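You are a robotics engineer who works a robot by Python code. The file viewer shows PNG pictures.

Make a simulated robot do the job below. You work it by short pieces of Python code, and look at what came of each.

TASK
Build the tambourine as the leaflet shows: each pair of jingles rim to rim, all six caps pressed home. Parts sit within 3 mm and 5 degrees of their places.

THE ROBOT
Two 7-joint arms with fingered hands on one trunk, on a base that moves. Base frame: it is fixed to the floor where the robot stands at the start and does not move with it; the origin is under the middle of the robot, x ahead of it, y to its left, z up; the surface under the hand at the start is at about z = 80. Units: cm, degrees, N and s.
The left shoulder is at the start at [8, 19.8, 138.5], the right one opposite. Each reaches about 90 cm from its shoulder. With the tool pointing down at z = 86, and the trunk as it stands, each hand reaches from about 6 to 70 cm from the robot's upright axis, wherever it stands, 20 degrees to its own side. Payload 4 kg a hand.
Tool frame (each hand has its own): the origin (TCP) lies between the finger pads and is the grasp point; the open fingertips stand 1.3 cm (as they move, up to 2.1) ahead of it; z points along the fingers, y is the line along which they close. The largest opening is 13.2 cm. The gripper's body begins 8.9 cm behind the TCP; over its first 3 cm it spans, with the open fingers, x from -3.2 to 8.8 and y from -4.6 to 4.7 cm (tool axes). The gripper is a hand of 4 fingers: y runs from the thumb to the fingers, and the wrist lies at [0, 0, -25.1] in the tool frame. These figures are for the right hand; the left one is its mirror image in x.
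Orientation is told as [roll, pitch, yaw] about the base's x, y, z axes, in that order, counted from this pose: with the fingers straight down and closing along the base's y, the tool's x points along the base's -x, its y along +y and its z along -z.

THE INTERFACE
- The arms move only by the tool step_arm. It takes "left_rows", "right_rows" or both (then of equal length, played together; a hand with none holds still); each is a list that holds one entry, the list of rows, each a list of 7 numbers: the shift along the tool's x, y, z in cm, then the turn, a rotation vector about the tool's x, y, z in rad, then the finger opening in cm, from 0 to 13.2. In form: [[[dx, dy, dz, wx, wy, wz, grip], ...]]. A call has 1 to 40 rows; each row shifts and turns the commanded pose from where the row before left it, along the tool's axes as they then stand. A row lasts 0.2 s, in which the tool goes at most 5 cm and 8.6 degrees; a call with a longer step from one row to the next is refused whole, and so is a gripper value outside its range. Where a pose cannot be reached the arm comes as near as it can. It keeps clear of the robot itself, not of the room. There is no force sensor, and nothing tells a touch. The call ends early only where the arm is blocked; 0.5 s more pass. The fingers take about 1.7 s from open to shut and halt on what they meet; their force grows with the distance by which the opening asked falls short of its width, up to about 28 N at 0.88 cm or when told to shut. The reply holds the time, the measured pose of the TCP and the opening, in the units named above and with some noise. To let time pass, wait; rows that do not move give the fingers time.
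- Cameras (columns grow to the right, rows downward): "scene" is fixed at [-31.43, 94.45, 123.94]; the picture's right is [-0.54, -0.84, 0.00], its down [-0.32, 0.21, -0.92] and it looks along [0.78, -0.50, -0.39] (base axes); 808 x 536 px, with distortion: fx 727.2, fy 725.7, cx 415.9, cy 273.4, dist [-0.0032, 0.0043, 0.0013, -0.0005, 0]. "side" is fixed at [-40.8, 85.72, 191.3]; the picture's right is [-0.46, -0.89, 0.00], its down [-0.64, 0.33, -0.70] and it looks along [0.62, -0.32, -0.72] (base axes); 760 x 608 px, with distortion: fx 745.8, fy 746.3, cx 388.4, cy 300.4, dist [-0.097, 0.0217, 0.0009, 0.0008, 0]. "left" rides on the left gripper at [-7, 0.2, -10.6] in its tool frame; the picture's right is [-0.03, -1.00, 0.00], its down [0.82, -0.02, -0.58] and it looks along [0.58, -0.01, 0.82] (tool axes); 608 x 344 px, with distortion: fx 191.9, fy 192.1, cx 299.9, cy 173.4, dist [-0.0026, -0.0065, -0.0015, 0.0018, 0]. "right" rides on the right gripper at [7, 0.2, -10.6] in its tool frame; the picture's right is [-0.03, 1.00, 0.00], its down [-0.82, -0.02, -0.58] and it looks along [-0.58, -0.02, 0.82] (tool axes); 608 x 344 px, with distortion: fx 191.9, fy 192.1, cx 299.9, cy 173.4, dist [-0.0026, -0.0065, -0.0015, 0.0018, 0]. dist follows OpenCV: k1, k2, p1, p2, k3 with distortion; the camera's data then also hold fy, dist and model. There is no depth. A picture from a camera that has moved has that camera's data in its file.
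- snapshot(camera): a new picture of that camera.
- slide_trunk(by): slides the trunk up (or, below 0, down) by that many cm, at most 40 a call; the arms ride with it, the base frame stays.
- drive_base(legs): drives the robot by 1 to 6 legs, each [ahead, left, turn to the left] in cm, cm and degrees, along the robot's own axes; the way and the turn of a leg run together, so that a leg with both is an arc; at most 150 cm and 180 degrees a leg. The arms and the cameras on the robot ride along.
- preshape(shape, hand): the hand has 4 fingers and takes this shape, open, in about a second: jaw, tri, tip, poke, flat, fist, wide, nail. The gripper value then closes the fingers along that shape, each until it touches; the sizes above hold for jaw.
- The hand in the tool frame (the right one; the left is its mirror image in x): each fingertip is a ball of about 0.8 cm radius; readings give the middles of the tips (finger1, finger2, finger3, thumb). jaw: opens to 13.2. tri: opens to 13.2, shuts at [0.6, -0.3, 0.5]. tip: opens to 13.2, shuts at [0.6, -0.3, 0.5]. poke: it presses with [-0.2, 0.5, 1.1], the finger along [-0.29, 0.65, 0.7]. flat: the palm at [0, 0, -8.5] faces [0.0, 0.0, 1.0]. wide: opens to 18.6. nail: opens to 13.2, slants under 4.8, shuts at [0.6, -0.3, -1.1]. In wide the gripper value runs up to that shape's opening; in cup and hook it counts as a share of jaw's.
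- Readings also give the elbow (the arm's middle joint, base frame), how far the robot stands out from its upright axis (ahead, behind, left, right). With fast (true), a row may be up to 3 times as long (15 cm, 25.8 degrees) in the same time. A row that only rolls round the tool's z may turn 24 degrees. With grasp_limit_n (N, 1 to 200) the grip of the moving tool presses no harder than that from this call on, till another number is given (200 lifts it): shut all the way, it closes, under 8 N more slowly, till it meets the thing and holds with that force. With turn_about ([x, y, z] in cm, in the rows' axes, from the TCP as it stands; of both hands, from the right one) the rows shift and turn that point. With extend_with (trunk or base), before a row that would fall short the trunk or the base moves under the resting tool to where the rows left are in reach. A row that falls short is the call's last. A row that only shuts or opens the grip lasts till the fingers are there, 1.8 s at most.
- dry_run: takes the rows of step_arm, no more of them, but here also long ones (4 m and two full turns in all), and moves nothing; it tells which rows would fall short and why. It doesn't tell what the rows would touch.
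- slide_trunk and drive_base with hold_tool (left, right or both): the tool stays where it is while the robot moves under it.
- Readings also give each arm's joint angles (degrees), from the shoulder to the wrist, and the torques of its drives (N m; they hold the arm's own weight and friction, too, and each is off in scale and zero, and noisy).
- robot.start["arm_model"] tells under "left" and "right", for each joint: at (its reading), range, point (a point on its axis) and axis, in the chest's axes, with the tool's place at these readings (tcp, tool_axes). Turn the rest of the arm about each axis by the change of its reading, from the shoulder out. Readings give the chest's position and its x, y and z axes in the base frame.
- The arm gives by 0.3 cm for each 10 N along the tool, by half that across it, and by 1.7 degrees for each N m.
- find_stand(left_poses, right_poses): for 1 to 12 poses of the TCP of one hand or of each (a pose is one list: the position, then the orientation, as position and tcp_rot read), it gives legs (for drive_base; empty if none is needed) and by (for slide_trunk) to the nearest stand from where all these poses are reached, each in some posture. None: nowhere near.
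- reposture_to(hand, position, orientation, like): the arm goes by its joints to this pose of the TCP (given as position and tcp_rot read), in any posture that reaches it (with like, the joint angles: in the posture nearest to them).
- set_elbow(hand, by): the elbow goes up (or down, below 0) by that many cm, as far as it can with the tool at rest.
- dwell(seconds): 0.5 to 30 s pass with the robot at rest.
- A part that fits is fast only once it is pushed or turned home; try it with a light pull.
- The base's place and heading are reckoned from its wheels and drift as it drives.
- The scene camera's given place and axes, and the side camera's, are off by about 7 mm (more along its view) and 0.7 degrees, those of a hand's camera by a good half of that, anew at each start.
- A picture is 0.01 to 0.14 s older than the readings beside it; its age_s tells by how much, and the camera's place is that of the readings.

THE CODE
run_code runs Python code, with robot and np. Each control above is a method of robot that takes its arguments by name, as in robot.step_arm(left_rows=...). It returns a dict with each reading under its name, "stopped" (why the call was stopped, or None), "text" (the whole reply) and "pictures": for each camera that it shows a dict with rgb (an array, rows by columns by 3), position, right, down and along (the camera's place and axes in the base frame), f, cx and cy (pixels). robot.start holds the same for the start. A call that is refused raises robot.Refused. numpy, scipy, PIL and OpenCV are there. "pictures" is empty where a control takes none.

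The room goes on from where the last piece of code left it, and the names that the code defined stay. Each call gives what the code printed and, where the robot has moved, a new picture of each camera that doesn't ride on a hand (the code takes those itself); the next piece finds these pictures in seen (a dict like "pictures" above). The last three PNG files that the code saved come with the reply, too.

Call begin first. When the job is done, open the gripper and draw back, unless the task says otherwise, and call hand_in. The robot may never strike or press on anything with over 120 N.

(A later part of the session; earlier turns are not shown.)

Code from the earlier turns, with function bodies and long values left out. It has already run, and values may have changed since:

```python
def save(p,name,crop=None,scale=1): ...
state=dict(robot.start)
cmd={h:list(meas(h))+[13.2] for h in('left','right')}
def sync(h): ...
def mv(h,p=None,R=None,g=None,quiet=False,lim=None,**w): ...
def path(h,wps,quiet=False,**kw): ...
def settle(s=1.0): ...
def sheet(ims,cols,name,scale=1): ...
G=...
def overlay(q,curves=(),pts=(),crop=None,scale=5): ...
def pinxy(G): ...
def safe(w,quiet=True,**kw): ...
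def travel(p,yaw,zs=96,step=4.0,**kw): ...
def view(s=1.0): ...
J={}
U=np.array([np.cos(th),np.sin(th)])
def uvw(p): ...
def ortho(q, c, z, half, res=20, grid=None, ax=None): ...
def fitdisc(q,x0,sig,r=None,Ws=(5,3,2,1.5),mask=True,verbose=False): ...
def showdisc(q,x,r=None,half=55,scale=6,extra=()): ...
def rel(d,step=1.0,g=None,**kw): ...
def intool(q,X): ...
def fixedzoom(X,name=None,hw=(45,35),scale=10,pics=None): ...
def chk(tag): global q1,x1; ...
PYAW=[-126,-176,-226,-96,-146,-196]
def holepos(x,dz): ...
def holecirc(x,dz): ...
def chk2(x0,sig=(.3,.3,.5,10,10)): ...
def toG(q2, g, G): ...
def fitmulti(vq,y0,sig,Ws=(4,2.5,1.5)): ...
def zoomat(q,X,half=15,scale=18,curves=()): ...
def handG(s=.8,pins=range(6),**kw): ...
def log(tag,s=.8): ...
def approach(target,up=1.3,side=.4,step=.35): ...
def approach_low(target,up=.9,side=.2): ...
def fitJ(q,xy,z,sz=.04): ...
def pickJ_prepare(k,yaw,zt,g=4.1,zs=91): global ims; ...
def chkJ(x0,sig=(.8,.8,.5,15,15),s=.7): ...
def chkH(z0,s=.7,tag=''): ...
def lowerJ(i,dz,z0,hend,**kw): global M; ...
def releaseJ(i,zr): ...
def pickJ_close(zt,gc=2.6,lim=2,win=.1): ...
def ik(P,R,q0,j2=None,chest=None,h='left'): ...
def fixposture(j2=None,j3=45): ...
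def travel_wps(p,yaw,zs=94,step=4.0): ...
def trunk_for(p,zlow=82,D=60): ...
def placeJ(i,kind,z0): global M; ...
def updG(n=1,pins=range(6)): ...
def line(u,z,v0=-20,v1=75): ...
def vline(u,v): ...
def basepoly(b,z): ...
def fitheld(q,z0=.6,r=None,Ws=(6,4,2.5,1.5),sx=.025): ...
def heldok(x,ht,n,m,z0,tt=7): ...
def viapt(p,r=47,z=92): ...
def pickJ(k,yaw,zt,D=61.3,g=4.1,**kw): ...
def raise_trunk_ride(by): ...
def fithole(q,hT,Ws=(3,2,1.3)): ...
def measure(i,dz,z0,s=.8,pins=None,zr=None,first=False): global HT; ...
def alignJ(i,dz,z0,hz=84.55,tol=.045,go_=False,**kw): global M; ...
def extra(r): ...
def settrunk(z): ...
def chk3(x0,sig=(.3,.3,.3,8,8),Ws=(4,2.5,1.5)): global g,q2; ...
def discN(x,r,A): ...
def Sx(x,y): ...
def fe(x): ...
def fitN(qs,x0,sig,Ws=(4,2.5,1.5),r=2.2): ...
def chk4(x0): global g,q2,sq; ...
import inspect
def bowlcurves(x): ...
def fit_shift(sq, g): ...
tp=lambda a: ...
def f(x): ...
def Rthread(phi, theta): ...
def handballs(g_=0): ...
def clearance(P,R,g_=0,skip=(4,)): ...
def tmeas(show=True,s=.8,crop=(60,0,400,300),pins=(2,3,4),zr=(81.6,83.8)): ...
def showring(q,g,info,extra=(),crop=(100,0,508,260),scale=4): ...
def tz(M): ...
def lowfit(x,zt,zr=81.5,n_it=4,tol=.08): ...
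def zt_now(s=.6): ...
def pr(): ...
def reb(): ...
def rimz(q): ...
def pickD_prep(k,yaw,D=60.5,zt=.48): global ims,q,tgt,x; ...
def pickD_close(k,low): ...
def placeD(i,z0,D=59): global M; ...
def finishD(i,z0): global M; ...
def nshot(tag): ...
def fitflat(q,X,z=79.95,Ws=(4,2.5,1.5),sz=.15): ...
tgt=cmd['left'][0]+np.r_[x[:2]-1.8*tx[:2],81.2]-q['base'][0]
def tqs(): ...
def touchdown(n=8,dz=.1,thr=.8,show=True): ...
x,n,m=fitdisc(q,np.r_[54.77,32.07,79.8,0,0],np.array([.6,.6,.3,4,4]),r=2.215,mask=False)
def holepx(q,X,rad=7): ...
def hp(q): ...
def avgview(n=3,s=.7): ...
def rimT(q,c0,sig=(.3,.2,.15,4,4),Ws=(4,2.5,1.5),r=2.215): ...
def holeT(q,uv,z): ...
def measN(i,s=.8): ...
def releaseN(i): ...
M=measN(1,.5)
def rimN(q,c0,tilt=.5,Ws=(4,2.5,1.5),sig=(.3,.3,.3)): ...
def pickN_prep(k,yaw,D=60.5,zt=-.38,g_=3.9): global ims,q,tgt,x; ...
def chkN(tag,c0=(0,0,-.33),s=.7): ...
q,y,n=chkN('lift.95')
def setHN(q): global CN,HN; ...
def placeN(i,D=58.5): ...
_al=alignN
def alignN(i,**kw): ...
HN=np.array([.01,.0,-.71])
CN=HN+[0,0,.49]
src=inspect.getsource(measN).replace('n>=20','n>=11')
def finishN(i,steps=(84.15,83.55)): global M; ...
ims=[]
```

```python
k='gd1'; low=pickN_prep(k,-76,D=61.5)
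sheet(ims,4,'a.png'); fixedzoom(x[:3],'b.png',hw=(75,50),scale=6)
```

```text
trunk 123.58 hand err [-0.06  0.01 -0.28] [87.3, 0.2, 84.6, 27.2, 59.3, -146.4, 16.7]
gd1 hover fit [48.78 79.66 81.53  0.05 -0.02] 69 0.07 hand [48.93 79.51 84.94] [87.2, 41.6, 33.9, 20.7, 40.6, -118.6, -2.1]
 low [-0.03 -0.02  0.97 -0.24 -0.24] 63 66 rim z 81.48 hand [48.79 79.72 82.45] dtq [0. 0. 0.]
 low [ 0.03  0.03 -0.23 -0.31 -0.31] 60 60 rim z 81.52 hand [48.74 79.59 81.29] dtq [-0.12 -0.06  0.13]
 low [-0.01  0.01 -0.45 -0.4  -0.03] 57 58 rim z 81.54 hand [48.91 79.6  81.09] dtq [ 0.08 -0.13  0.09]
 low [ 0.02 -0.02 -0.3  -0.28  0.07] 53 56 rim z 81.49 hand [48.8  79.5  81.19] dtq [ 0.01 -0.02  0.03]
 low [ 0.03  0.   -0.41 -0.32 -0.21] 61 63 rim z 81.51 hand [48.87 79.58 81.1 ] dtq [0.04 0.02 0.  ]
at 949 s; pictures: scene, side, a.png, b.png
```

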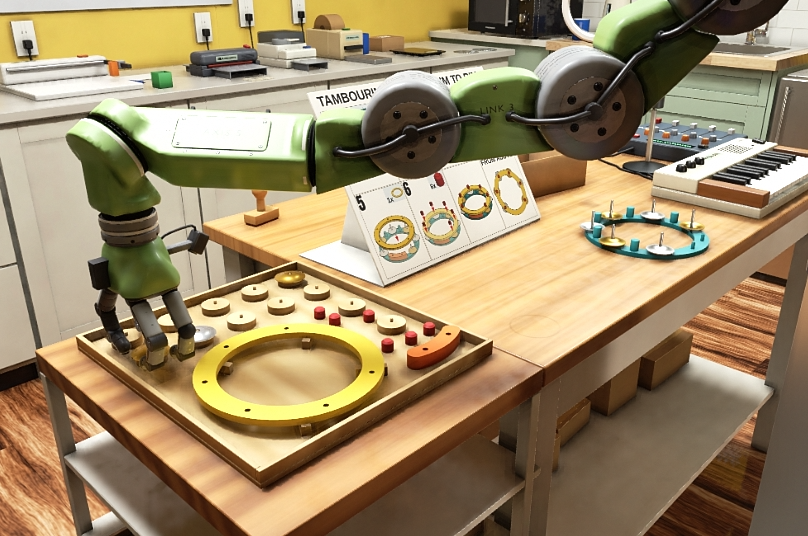

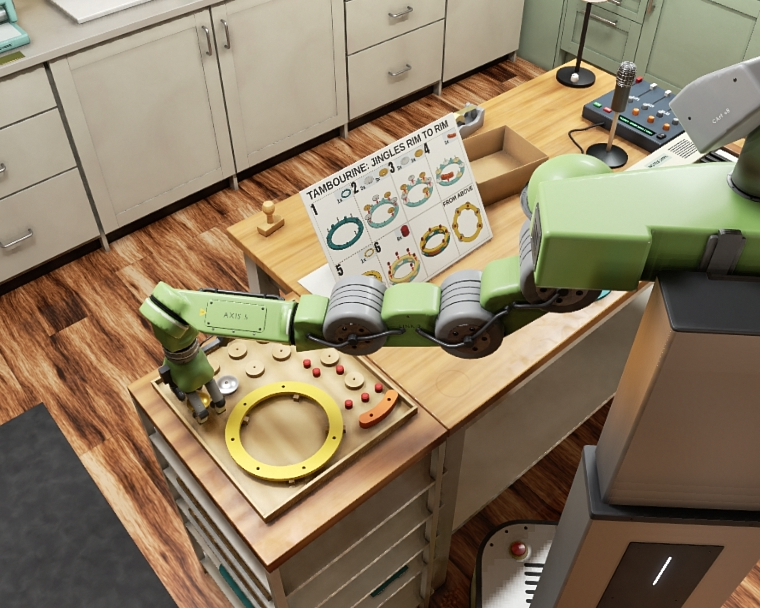

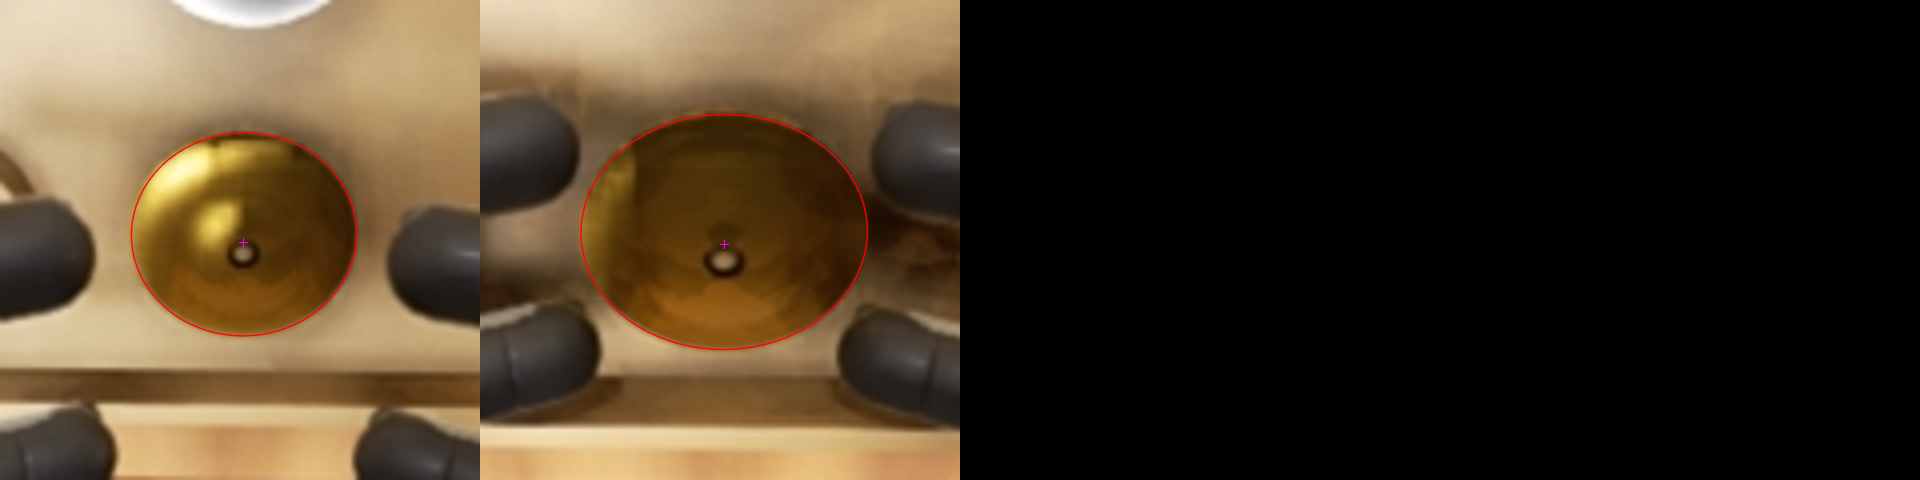

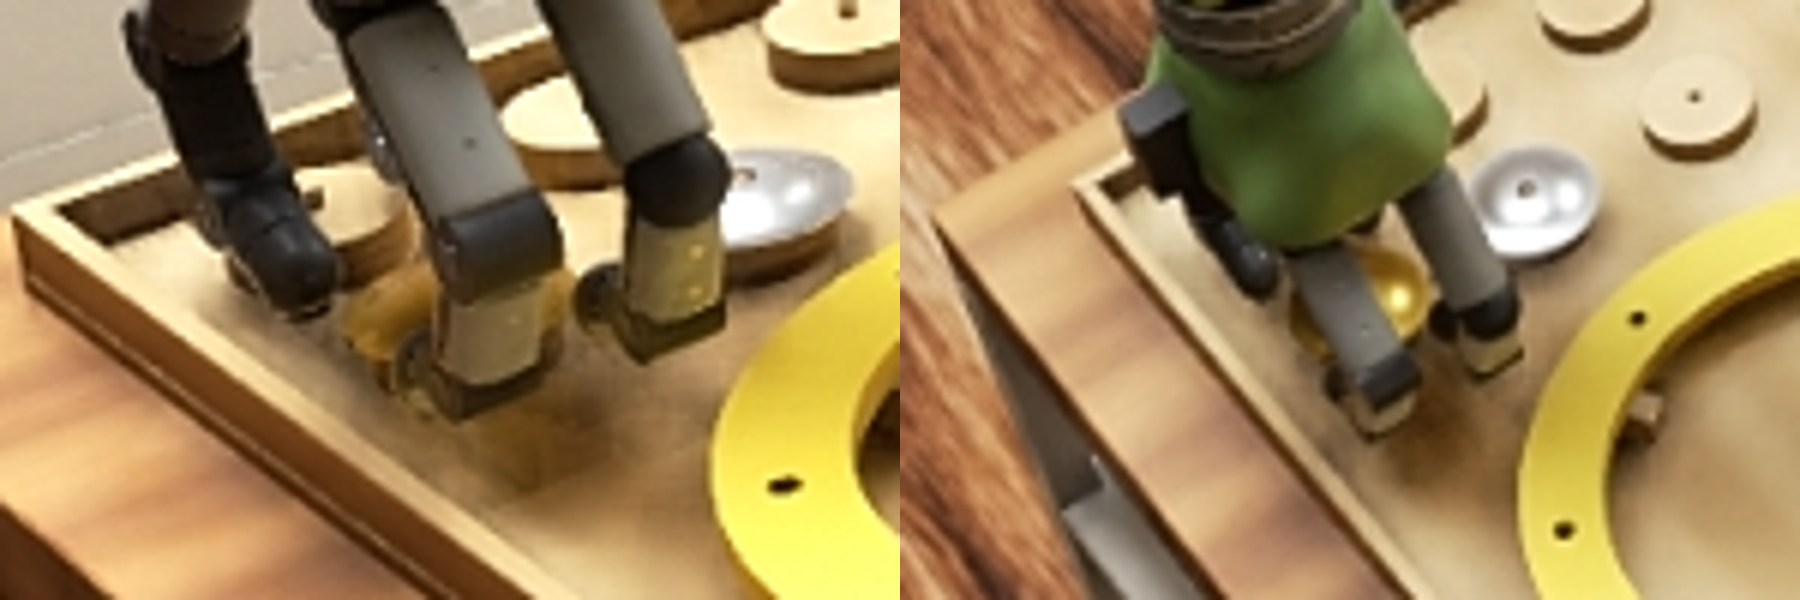

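```python
def setHN(q):
    global HN,CN
    P,R=q['base']; uv=holepx(q,P+R@np.array([0,0,-.75]))
    a,b=holeT(q,uv,-.6),holeT(q,uv,-1.0); s=(0.012-a[0])/(b[0]-a[0]); Hs=a+s*(b-a)
    HN=Hs; CN=HN+[0,0,.49]; print('hole px',uv,'HN',HN); return abs(HN[2]+.72)<.15 and abs(HN[1])<.1
def pickN_close(k,low):
    global q
    mv('left',g=3.2,lim=2,quiet=True); settle(.5)
    mv('left',g=1.9,lim=2,quiet=True); q,y,n=chkN('closed')
    rel([0,0,.35],.12); q,y,n=chkN('lift.35')
    rel([0,0,.6],.2); q,y,n=chkN('lift.95')
    yt=np.abs(np.array(state['left_fingertips'])[:,1]).mean()
    if not (setHN(q) and 1.72<yt<2.0): return False
    rel([0,0,3],1.2)
    if low: safe([dict(p=cmd['left'][0]+[0,0,3],step=2),dict(p=viapt(J[k]),step=2.5)]); settrunk(139.5); reb()
    return True
ims=[]; ok=pickN_close(k,low); print(ok)
if ok: print(placeN(3))
sheet(ims,4,'a.png')
```

```text
closed 2.28 [ 1.91  1.85 -1.96 -2.01 -1.11 -1.12 -1.05 -1.13] hand [48.86 79.55 81.35] rim [ 0.02  0.01 -0.32 -0.93 -0.39] 30 30
lift.35 2.2 [ 1.91  1.85 -1.86 -2.01 -1.11 -1.12 -1.1  -1.13] hand [48.85 79.5  81.5 ] rim [-0.02  0.01 -0.32 -1.72 -0.24] 30 30
lift.95 2.2 [ 1.91  1.85 -1.86 -2.01 -1.11 -1.12 -1.1  -1.13] hand [48.71 79.56 82.09] rim [ 0.04  0.02 -0.26 -0.03  0.06] 25 26
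hole px [300.39 177.03] HN [ 0.01  0.02 -0.69]
['right hand out of reach, approached as far as the arm can: row 1']
 trunk 139.06 hand err [ 0.06 -0.01 -0.04] [87.3, -1.5, 66.1, 30.3, 39.5, -116.7, -3.2]
True
 trunk 129.47 hand err [ 0.02 -0.17  0.63] [-9.4, 22.4, 56.9, 18.5, 41.1, -120.0, 75.3]
[-9.3, 22.2, 51.5, 19.7, 37.5, -113.6, 71.7] [33.83, 15.07, 112.59]
 rim [ 0.04  0.03 -0.2  -0.44  1.36] 18 20 | z 86.19 pin-hole [-0.1   0.04] | ring [-0.08 -0.06  0.24  0.  ] 0.06
 rim [ 0.07  0.01 -0.16  0.63  0.64] 21 23 | z 84.7 pin-hole [-0.04  0.05] | ring [-0.08  0.08  0.25 -0.02] 0.06
 rim [ 0.1   0.   -0.11  0.94 -0.19] 18 19 | z 84.56 pin-hole [ 0.04 -0.  ] | ring [-0.08  0.03  0.31 -0.11] 0.07
True
at 988 s; pictures: scene, side, a.png
```

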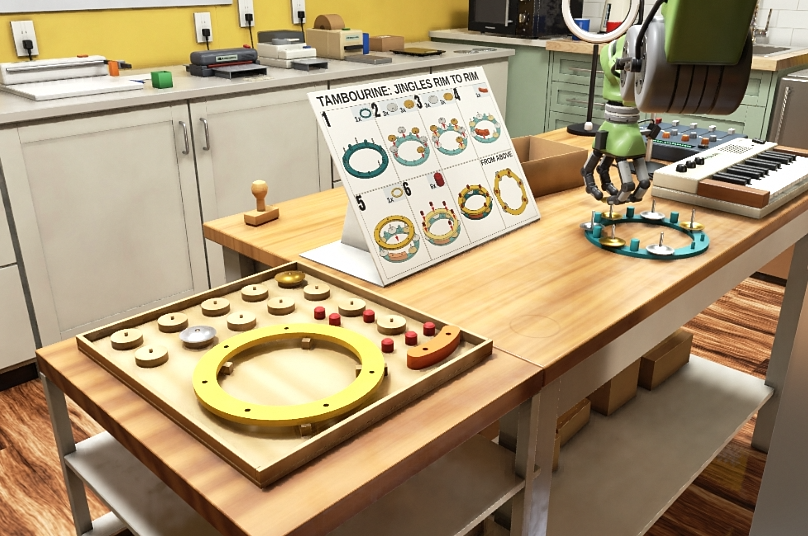

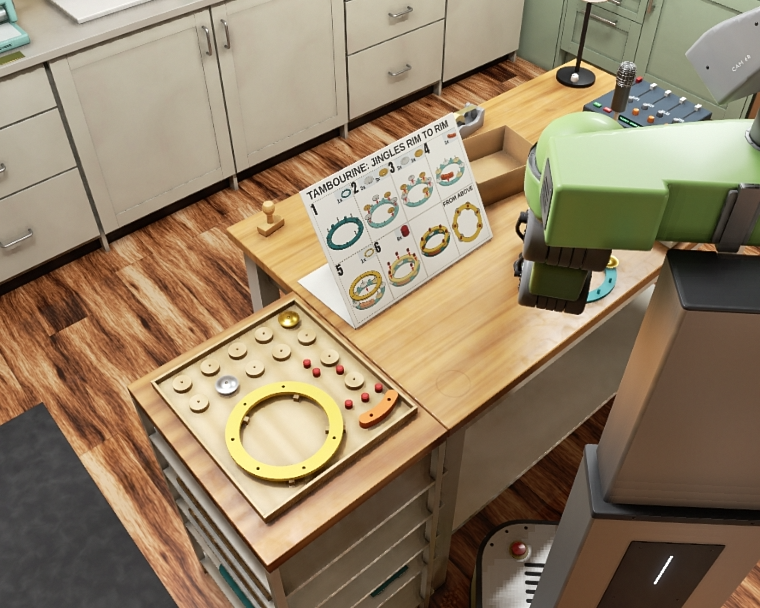

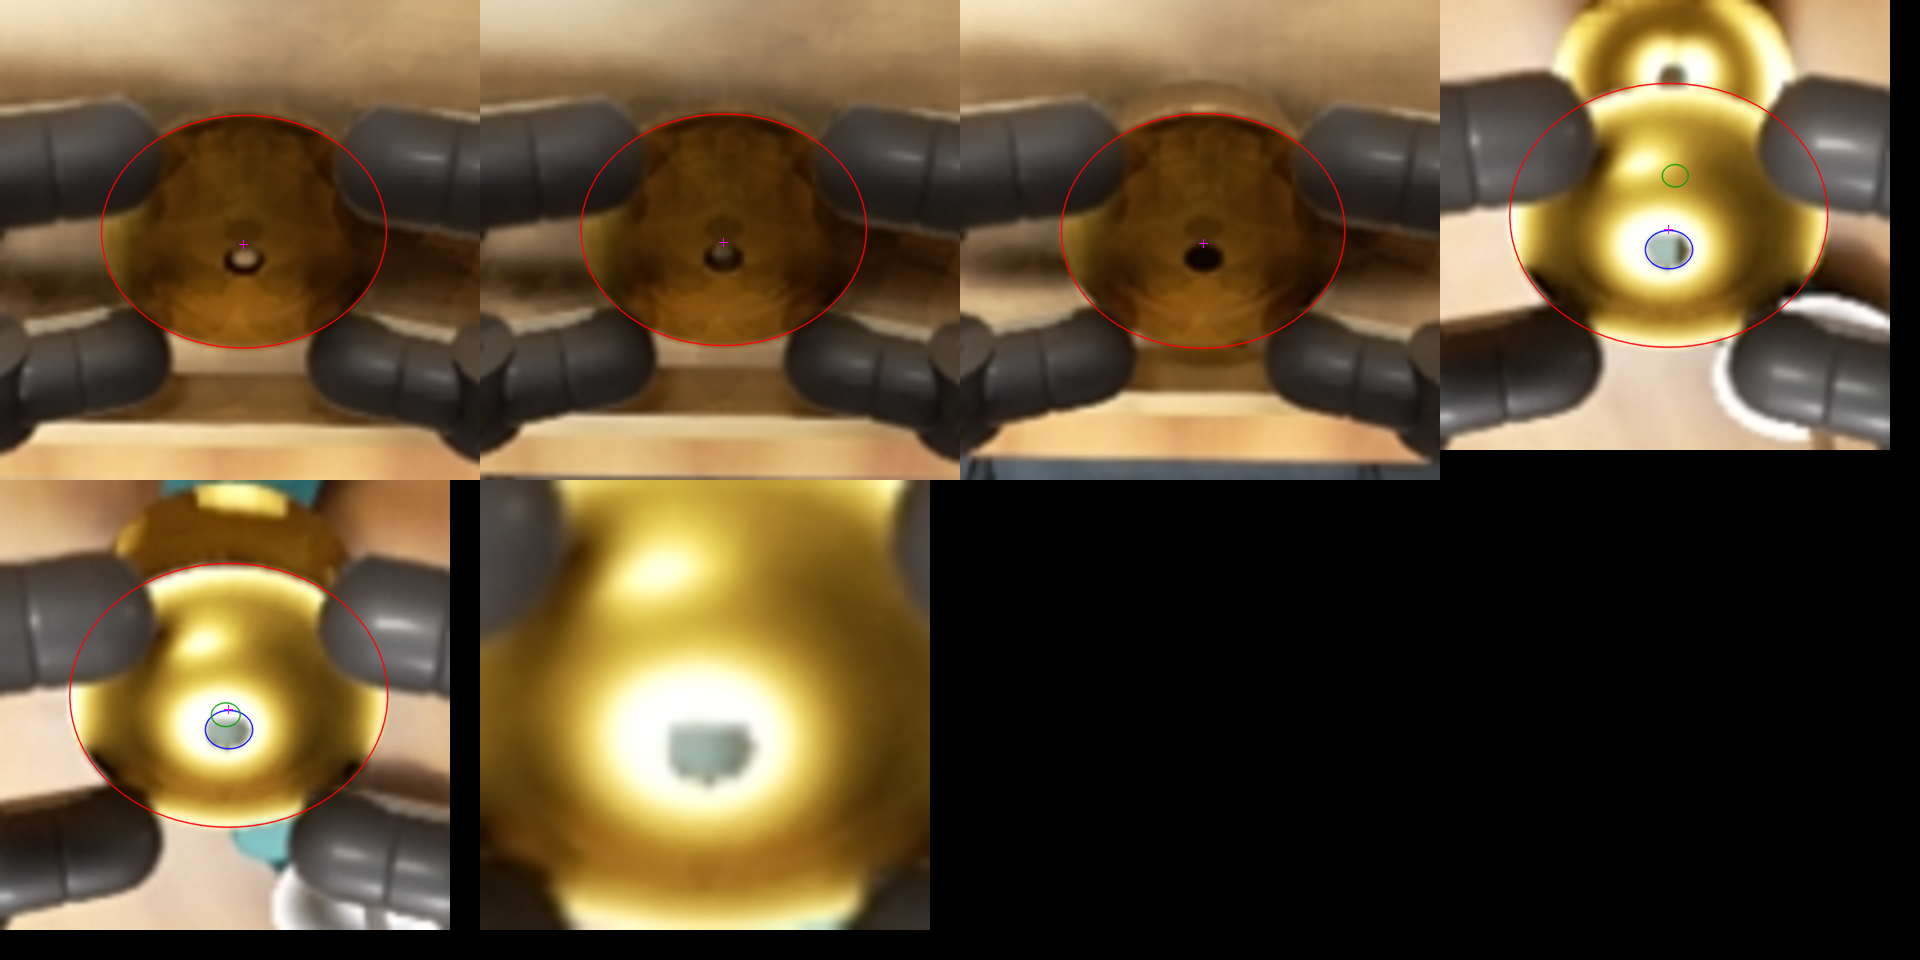

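```python
ims=[]; print(finishN(3)); sheet(ims,4,'a.png'); print(state['right_position'],state['right_tcp_rot'],state['right_joint angles'],state['right_elbow'],state['chest position'])
```

```text
rim [ 0.13  0.03 -0.04  1.19 -0.4 ] 21 22 | z 84.11 pin-hole [0.03 0.02] | ring [-0.01 -0.    0.27 -0.03] 0.07
 rim [ 0.16  0.02 -0.    2.38 -0.61] 20 20 | z 83.57 pin-hole [0.05 0.07] | ring [ 0.04 -0.02  0.28 -0.02] 0.07
 rim [ 0.12  0.02 -0.08  1.47  0.18] 19 20 | z 82.91 pin-hole [-0.01 -0.05] | ring [ 0.01 -0.03  0.32 -0.02] 0.08
placed 3 [-0.03 -0.05] [81.52  0.36 -2.73] 78 0.11
 trunk 139.12 hand err [-0.02 -0.05 -0.01] [-9.3, 24.9, 45.3, 13.3, 30.8, -99.7, 64.9]
True
[11.73, -38.83, 107.7] [-0.4, 0.2, -61.0] [34.4, -24.5, 96.2, 46.0, 106.6, 162.8, 12.4] [-0.13, -12.54, 121.87] [-0.99, 17.31, 139.12]
at 1001 s; pictures: scene, side, a.png
```

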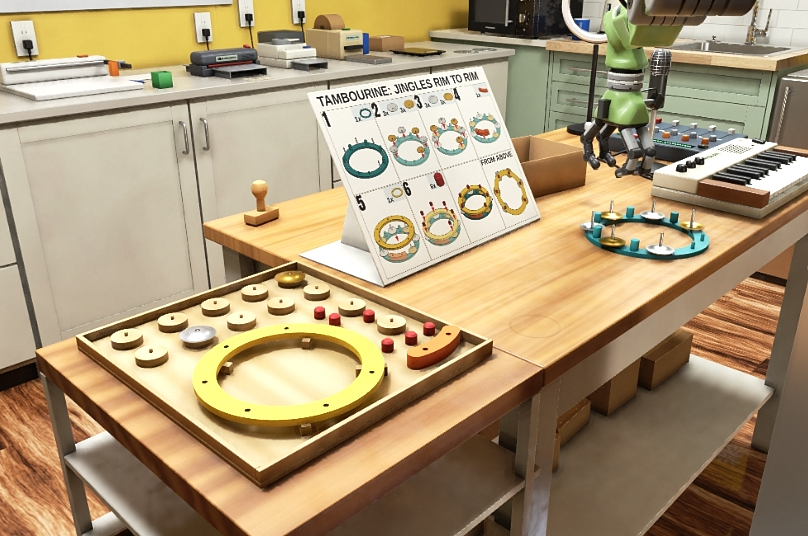

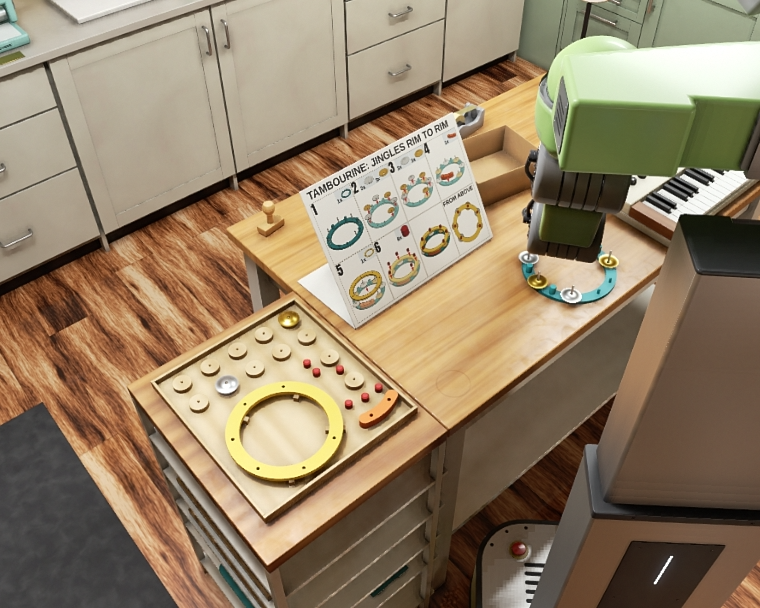

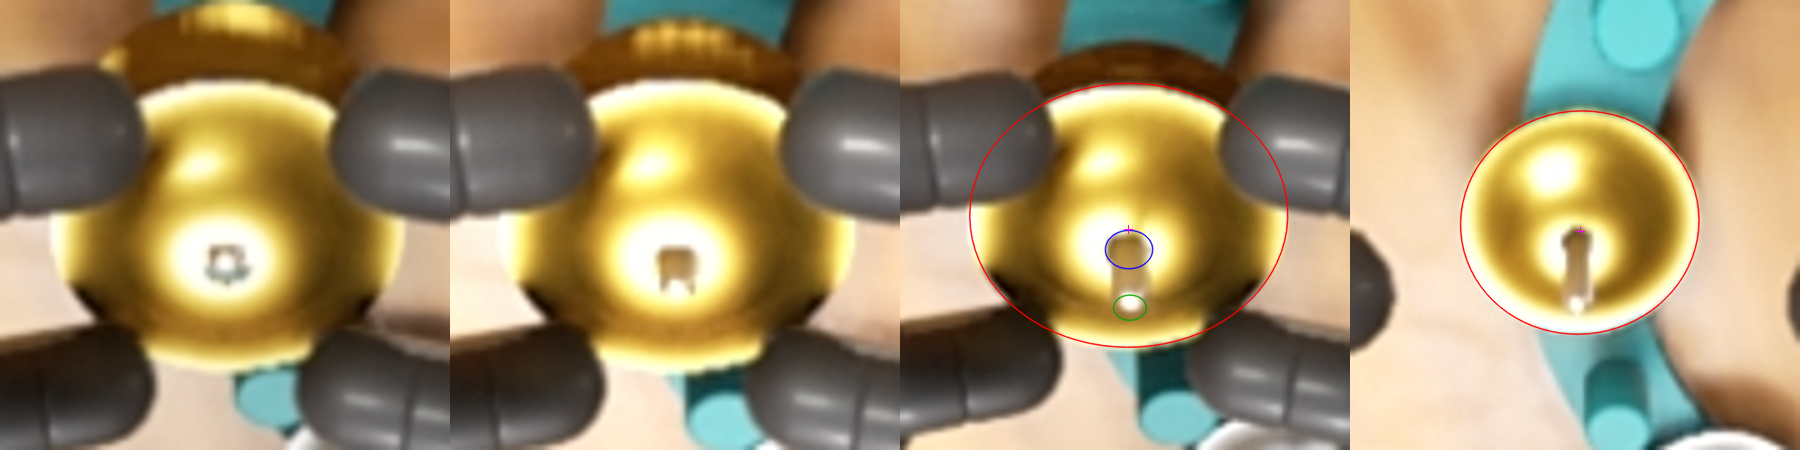

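```python
sync('right'); mv('right',p=cmd['right'][0]+[0,0,-6],step=2)
k='sd2'; low=pickN_prep(k,-166)
ok=pickN_close(k,low); print(ok)
if ok: print(placeN(2))
sheet(ims,4,'a.png')
```

```text
["right joints allow a turn about the tool's z of: [160.0, -200.0]"]
right t 1002.1 p [ 11.7  -38.93 101.72] rpy [-0.3, 0.2, -61.1] err [-0.03 -0.1   0.02] rot [ 0.05 -0.09 -0.1 ] grip 13.18 q [34.5, -23.2, 80.8, 56.6, 116.3, 151.9, 22.1]
 trunk 131.93 hand err [ 0.11  0.1  -0.5 ] [82.6, 1.3, 59.9, 48.0, 55.2, -140.8, -72.7]
sd2 hover fit [50.43 73.48 81.61  0.02 -0.02] 39 0.19 hand [50.42 73.33 85.11] [82.5, 29.0, 29.3, 37.0, 40.0, -117.4, -87.8]
 low [-0.02  0.04  0.74  0.53  0.05] 25 27 rim z 81.64 hand [50.37 73.45 82.38] dtq [0. 0. 0.]
Traceback (most recent call last):
  File "code131", line 2, in <module>
    k='sd2'; low=pickN_prep(k,-166)
                 ~~~~~~~~~~^^^^^^^^
  File "code123", line 20, in pickN_prep
    assert n>25
           ^^^^
AssertionError
at 1017 s; pictures: scene, side
```

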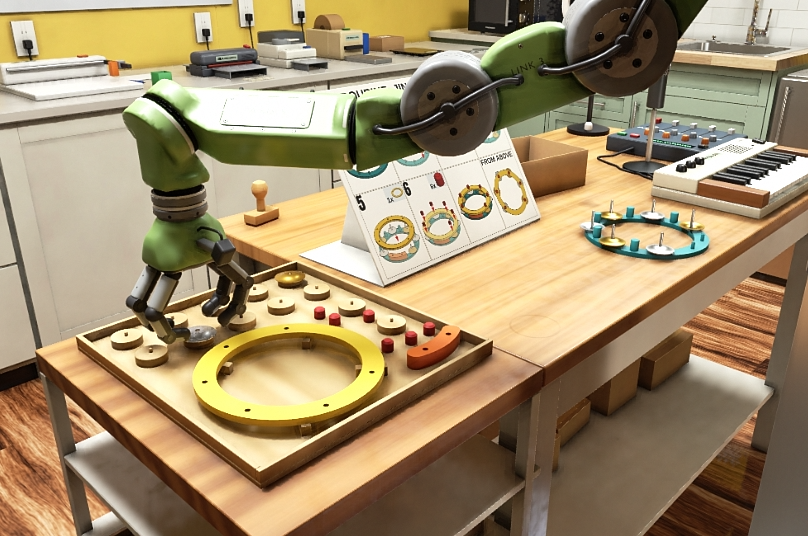

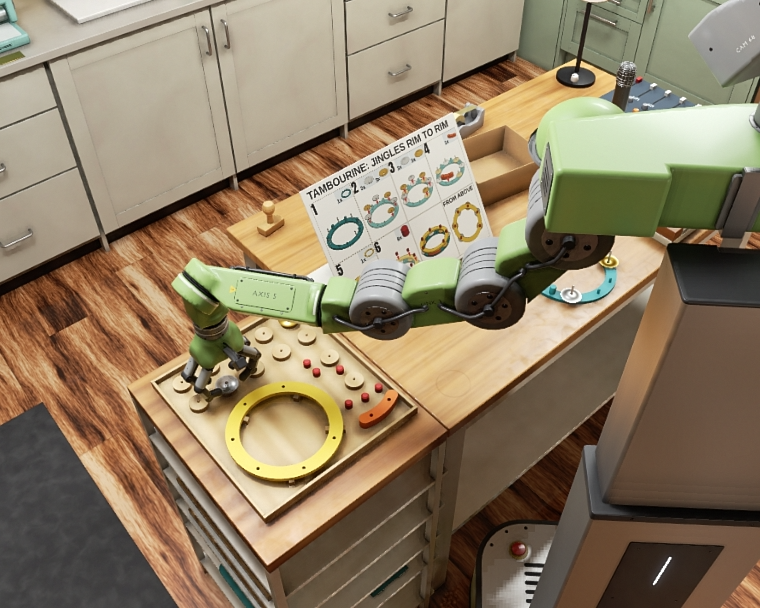

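```python
def rimN(q,c0,tilt=.5,Ws=(4,2.5,1.5),sig=(.3,.3,.3)):
    q_=dict(q); q_['rgb']=1.7*255*(q['rgb']/255.)**.8
    return rimT(q_,c0,sig=tuple(sig)+(tilt,tilt),Ws=Ws)
def pickN_low(zt=-.38,first=True):
    global q,x,tgt
    tq0=tqs()
    for it in range(7):
        if it or not first: approach_low(tgt)
        q=avgview(3,.8); y,xw,n,n0=rimN(q,intool(q,x[:3])); P,R=q['base']; x=xw
        dt=tqs()-tq0
        print(' low',y,n,n0,'rim z',xw[2].round(2),'hand',P,'dtq',dt)
        assert n>20
        e=R@np.array([y[0]-.01,y[1],0]); e[2]=zt-y[2]
        if it==0: e[2]+=.15
        if dt[1:].sum()<-.9: print('touch?'); break
        if np.linalg.norm(e[:2])<.1 and abs(e[2])<.05: break
        tgt=tgt+e*np.array([.8,.8,.75 if it else 1])
    ims.append(showdisc(q,x,r=2.215,half=60,scale=4))
low=True; pickN_low(); sheet(ims,4,'a.png')
```

```text
low [-0.02  0.03  0.74  0.21  0.1 ] 26 31 rim z 81.64 hand [50.36 73.44 82.38] dtq [ 0.6  -0.24 -0.1 ]
 low [ 0.15 -0.05 -0.21  0.34  0.78] 45 46 rim z 81.61 hand [50.26 73.3  81.4 ] dtq [ 0.52 -0.16 -0.09]
 low [ 0.03 -0.04 -0.4  -0.49  0.29] 46 50 rim z 81.53 hand [50.45 73.41 81.13] dtq [0.03 0.01 0.07]
at 1022 s; pictures: scene, side, a.png
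```

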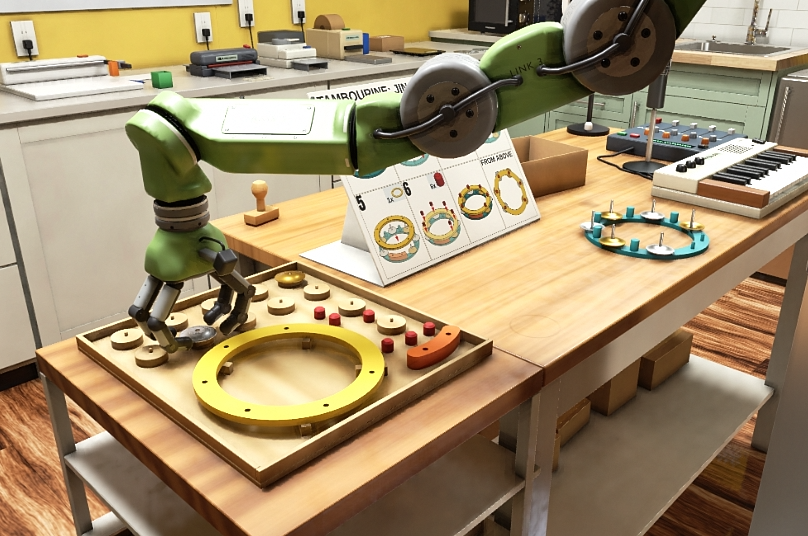

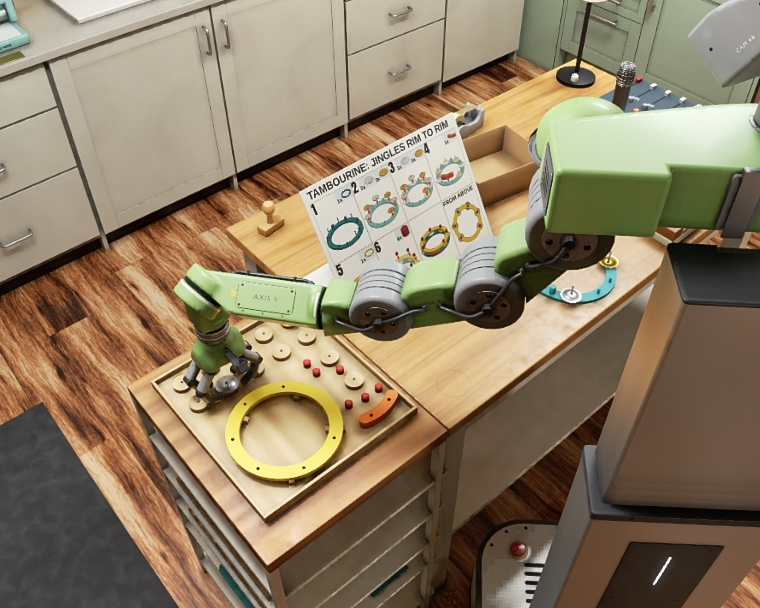

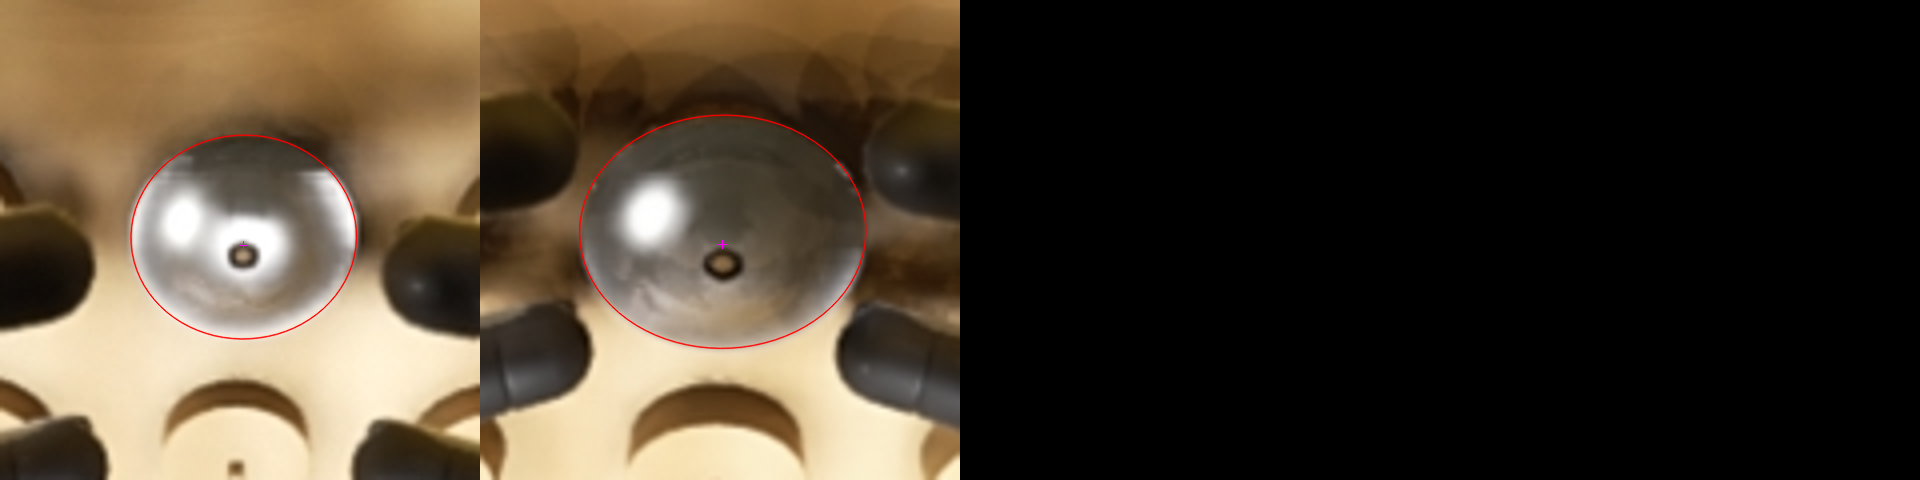

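```python
ims=[]; ok=pickN_close(k,low); print(ok)
if ok: print(placeN(2))
sheet(ims,4,'a.png')
```

```text
closed 2.42 [ 1.86  1.87 -1.9  -2.1  -1.05 -1.21 -1.1  -1.26] hand [50.42 73.37 81.17] rim [-0.06  0.03 -0.44 -0.53  1.17] 27 27
lift.35 2.42 [ 1.81  1.87 -1.85 -2.1  -1.13 -1.21 -1.07 -1.26] hand [50.43 73.42 81.49] rim [-0.08  0.01 -0.43 -2.05  0.16] 28 28
lift.95 2.42 [ 1.81  1.87 -1.85 -2.1  -1.13 -1.21 -1.07 -1.26] hand [50.42 73.45 82.19] rim [-0.    0.06 -0.34  2.49  1.06] 17 18
hole px [300.28 178.08] HN [ 0.01  0.02 -0.8 ]
 trunk 138.86 hand err [-0.24 -0.2  -0.02] [82.8, 1.2, 53.0, 46.2, 44.7, -125.5, -83.4]
True
[-4.8, 5.3, 48.6, 35.2, 34.3, -107.5, -65.9] [29.57, 20.32, 115.45]
 rim [ 0.06  0.08 -0.17 -1.52 -3.65] 20 23 | z 87.03 pin-hole [-0.14  0.09] | ring [-0.04 -0.02  0.12  0.1 ] 0.07
 rim [ 0.    0.05 -0.23 -2.06 -2.17] 27 29 | z 84.71 pin-hole [0.07 0.02] | ring [-0.09  0.03  0.12  0.03] 0.08
 rim [ 0.02  0.05 -0.21 -2.03 -2.49] 25 27 | z 84.58 pin-hole [-0.05 -0.02] | ring [-0.06  0.04  0.3  -0.  ] 0.07
 rim [ 0.01  0.05 -0.23 -2.14 -2.03] 28 29 | z 84.58 pin-hole [-0.07  0.1 ] | ring [-0.12 -0.13  0.24  0.01] 0.08
 rim [ 0.01  0.06 -0.23 -2.82 -2.18] 24 25 | z 84.48 pin-hole [0.07 0.06] | ring [-0.03  0.05  0.07  0.02] 0.06
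 rim [ 0.01  0.05 -0.22 -2.29 -2.06] 26 27 | z 84.65 pin-hole [0.02 0.02] | ring [-0.03  0.05  0.24  0.07] 0.08
True
at 1059 s; pictures: scene, side, a.png
```

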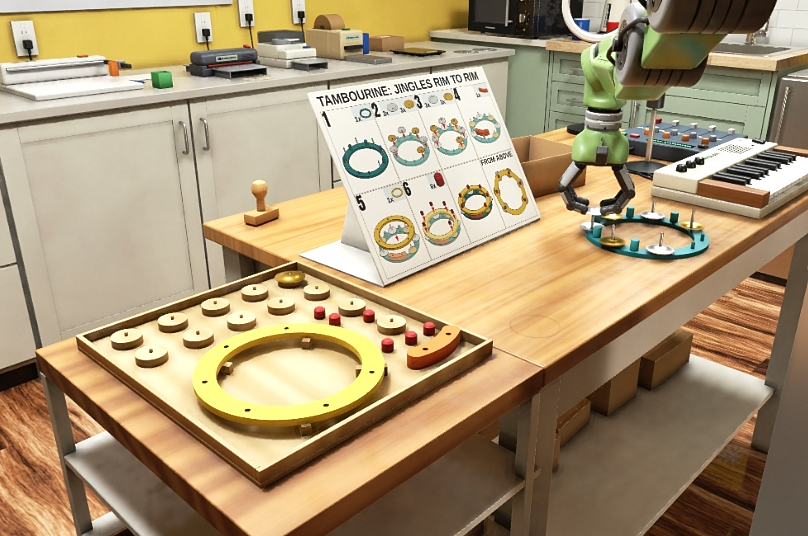

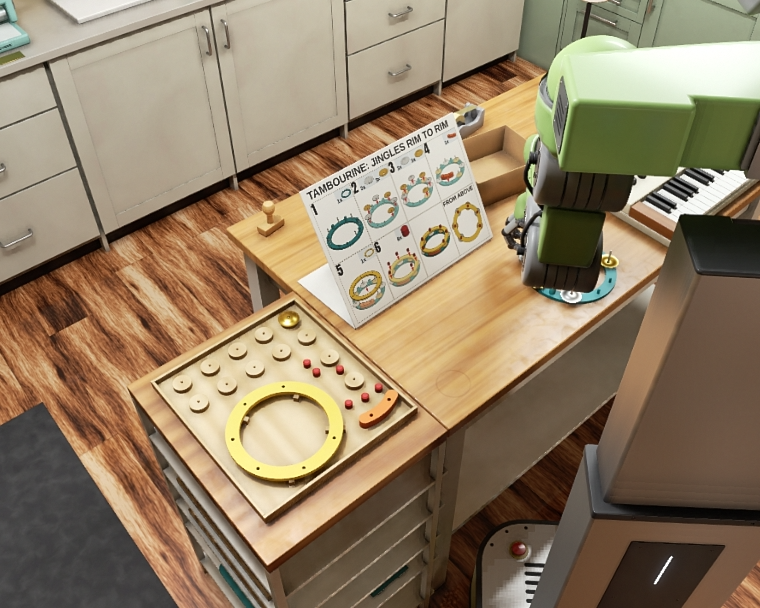

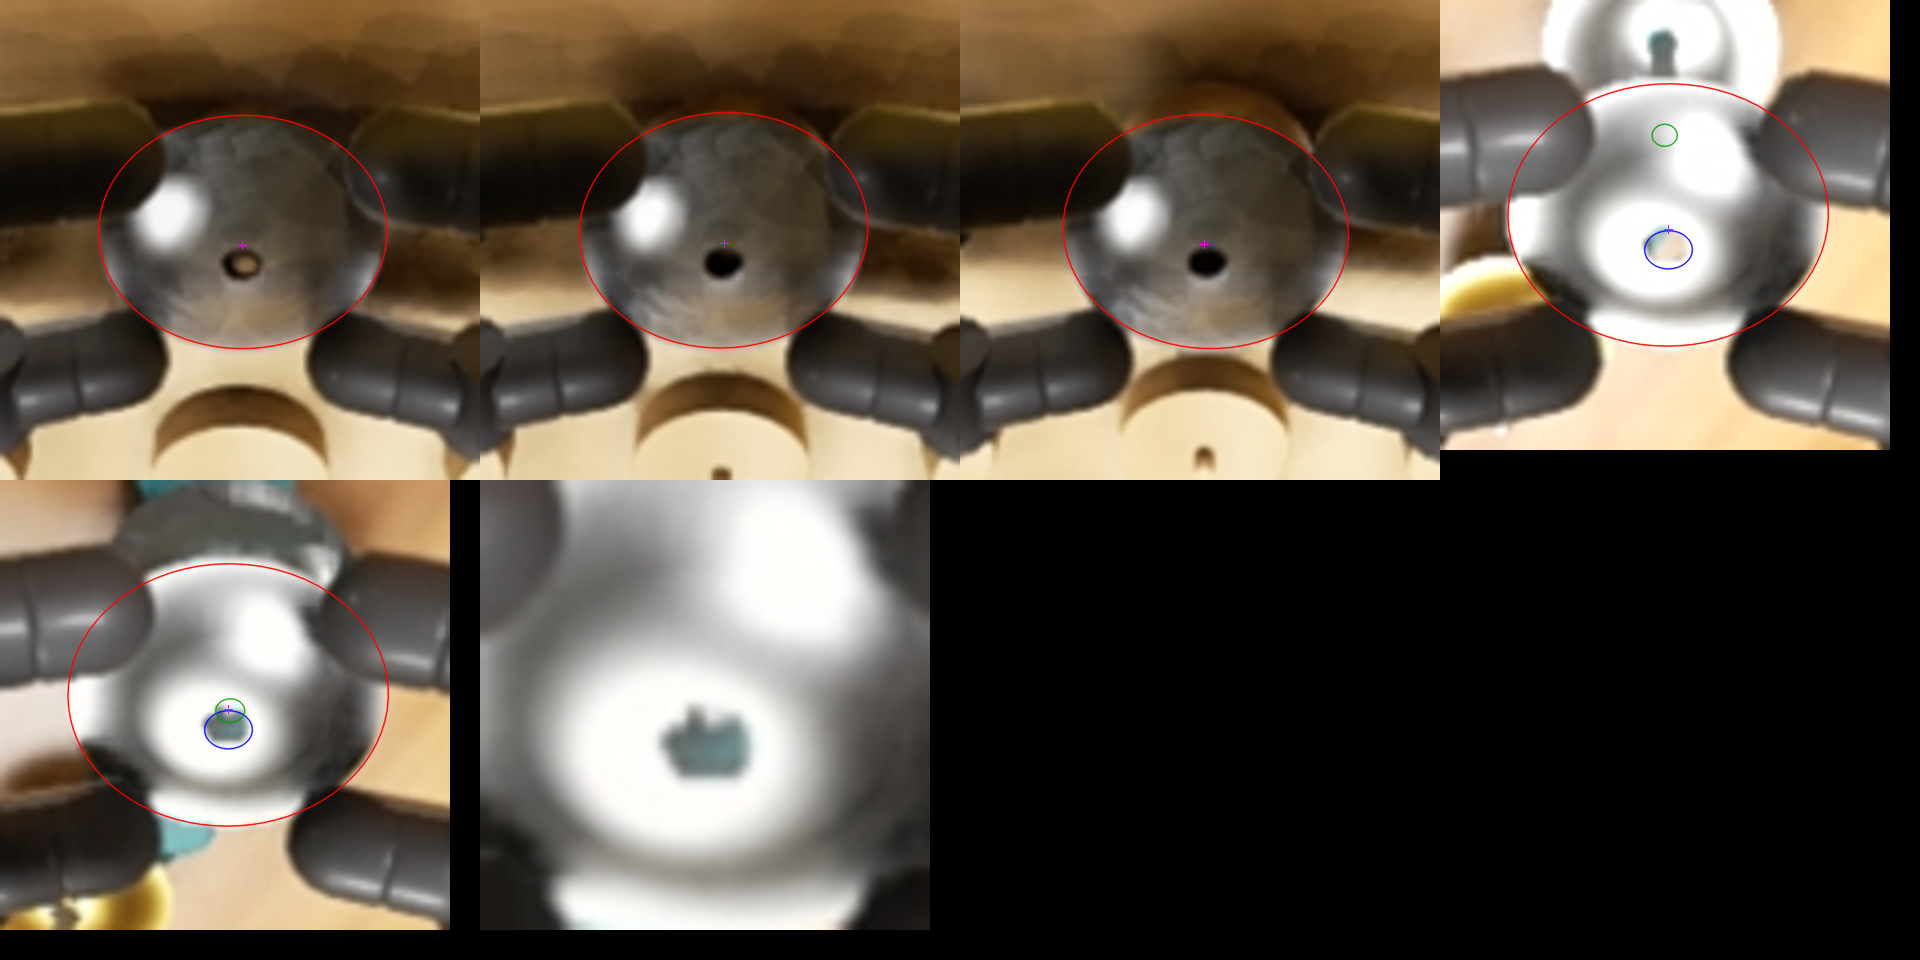

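```python
ims=[]; HN=np.array([.01,.035,-.72]); CN=HN+[0,0,.49]; M=measN(2,.5)
print(finishN(2)); sheet(ims,4,'a.png')
```

```text
rim [ 0.    0.06 -0.24 -2.19 -2.06] 22 23 | z 84.56 pin-hole [0.03 0.03] | ring [-0.02  0.05  0.23  0.07] 0.07
 rim [ 0.03  0.06 -0.21 -2.9  -2.48] 21 23 | z 84.16 pin-hole [-0.02  0.01] | ring [-0.03  0.02  0.22 -0.01] 0.08
 rim [ 0.02  0.05 -0.22 -2.84 -2.31] 22 22 | z 83.52 pin-hole [-0.04  0.01] | ring [-0.17 -0.05  0.34  0.02] 0.06
 rim [ 0.02  0.05 -0.21 -1.93 -2.33] 22 24 | z 82.99 pin-hole [-0.02  0.03] | ring [-0.17 -0.06  0.38  0.04] 0.06
placed 2 [-0.12  0.1 ] [81.65  1.85 -1.95] 80 0.09
True
at 1069 s; pictures: scene, side, a.png
```

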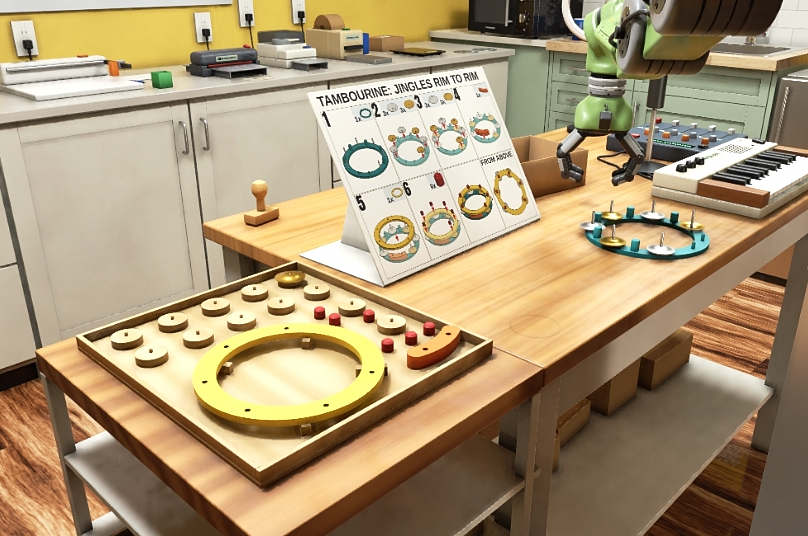

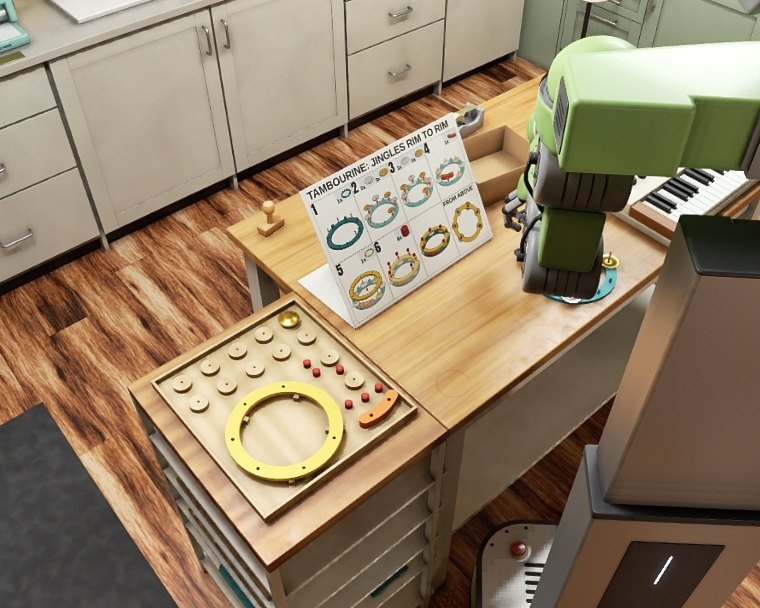

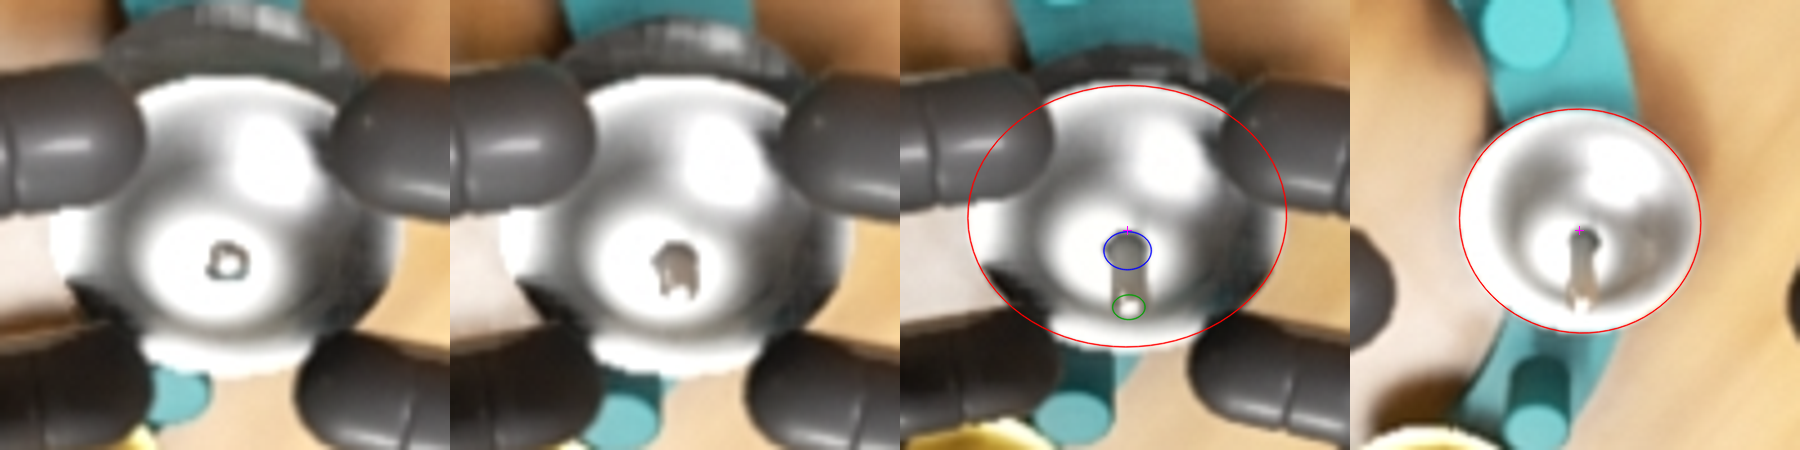

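```python
k='gd2'; mv('left',g=3.9,quiet=True)
tz=trunk_for(J[k],D=60.5); print(tz)
travel(viapt([59,60],r=46),-166,zs=92); settrunk(min(tz,137)); reb()
safe([dict(p=[58.5,60,90],step=2),dict(p=[*J[k][:2]+[-.3,1.0],87],step=1.5)])
q=view(.8); x,n,m=fitdisc(q,np.r_[J[k][:2]+[.1,0],81.55,0,0],np.array([.6,.6,.04,.3,.3]),r=2.215,mask=False,Ws=(8,5,3,2,1.5)); print(x,n,m,uvw(x[:3]))
save(q,'a.png',scale=2.5); save(ortho(q,x[:3],81.8,10,res=45,grid=1,ax=U[:2]),'b.png')
```

```text
137.58804249054464
 trunk 137.26 hand err [-0.01  0.05  0.39] [65.8, -4.8, 65.8, 39.8, 44.7, -125.4, -66.6]
[60.98 56.76 81.56  0.07 -0.18] 43 0.1282978942338823 [72.96 40.19]
at 1080 s; pictures: scene, side, a.png, b.png
```

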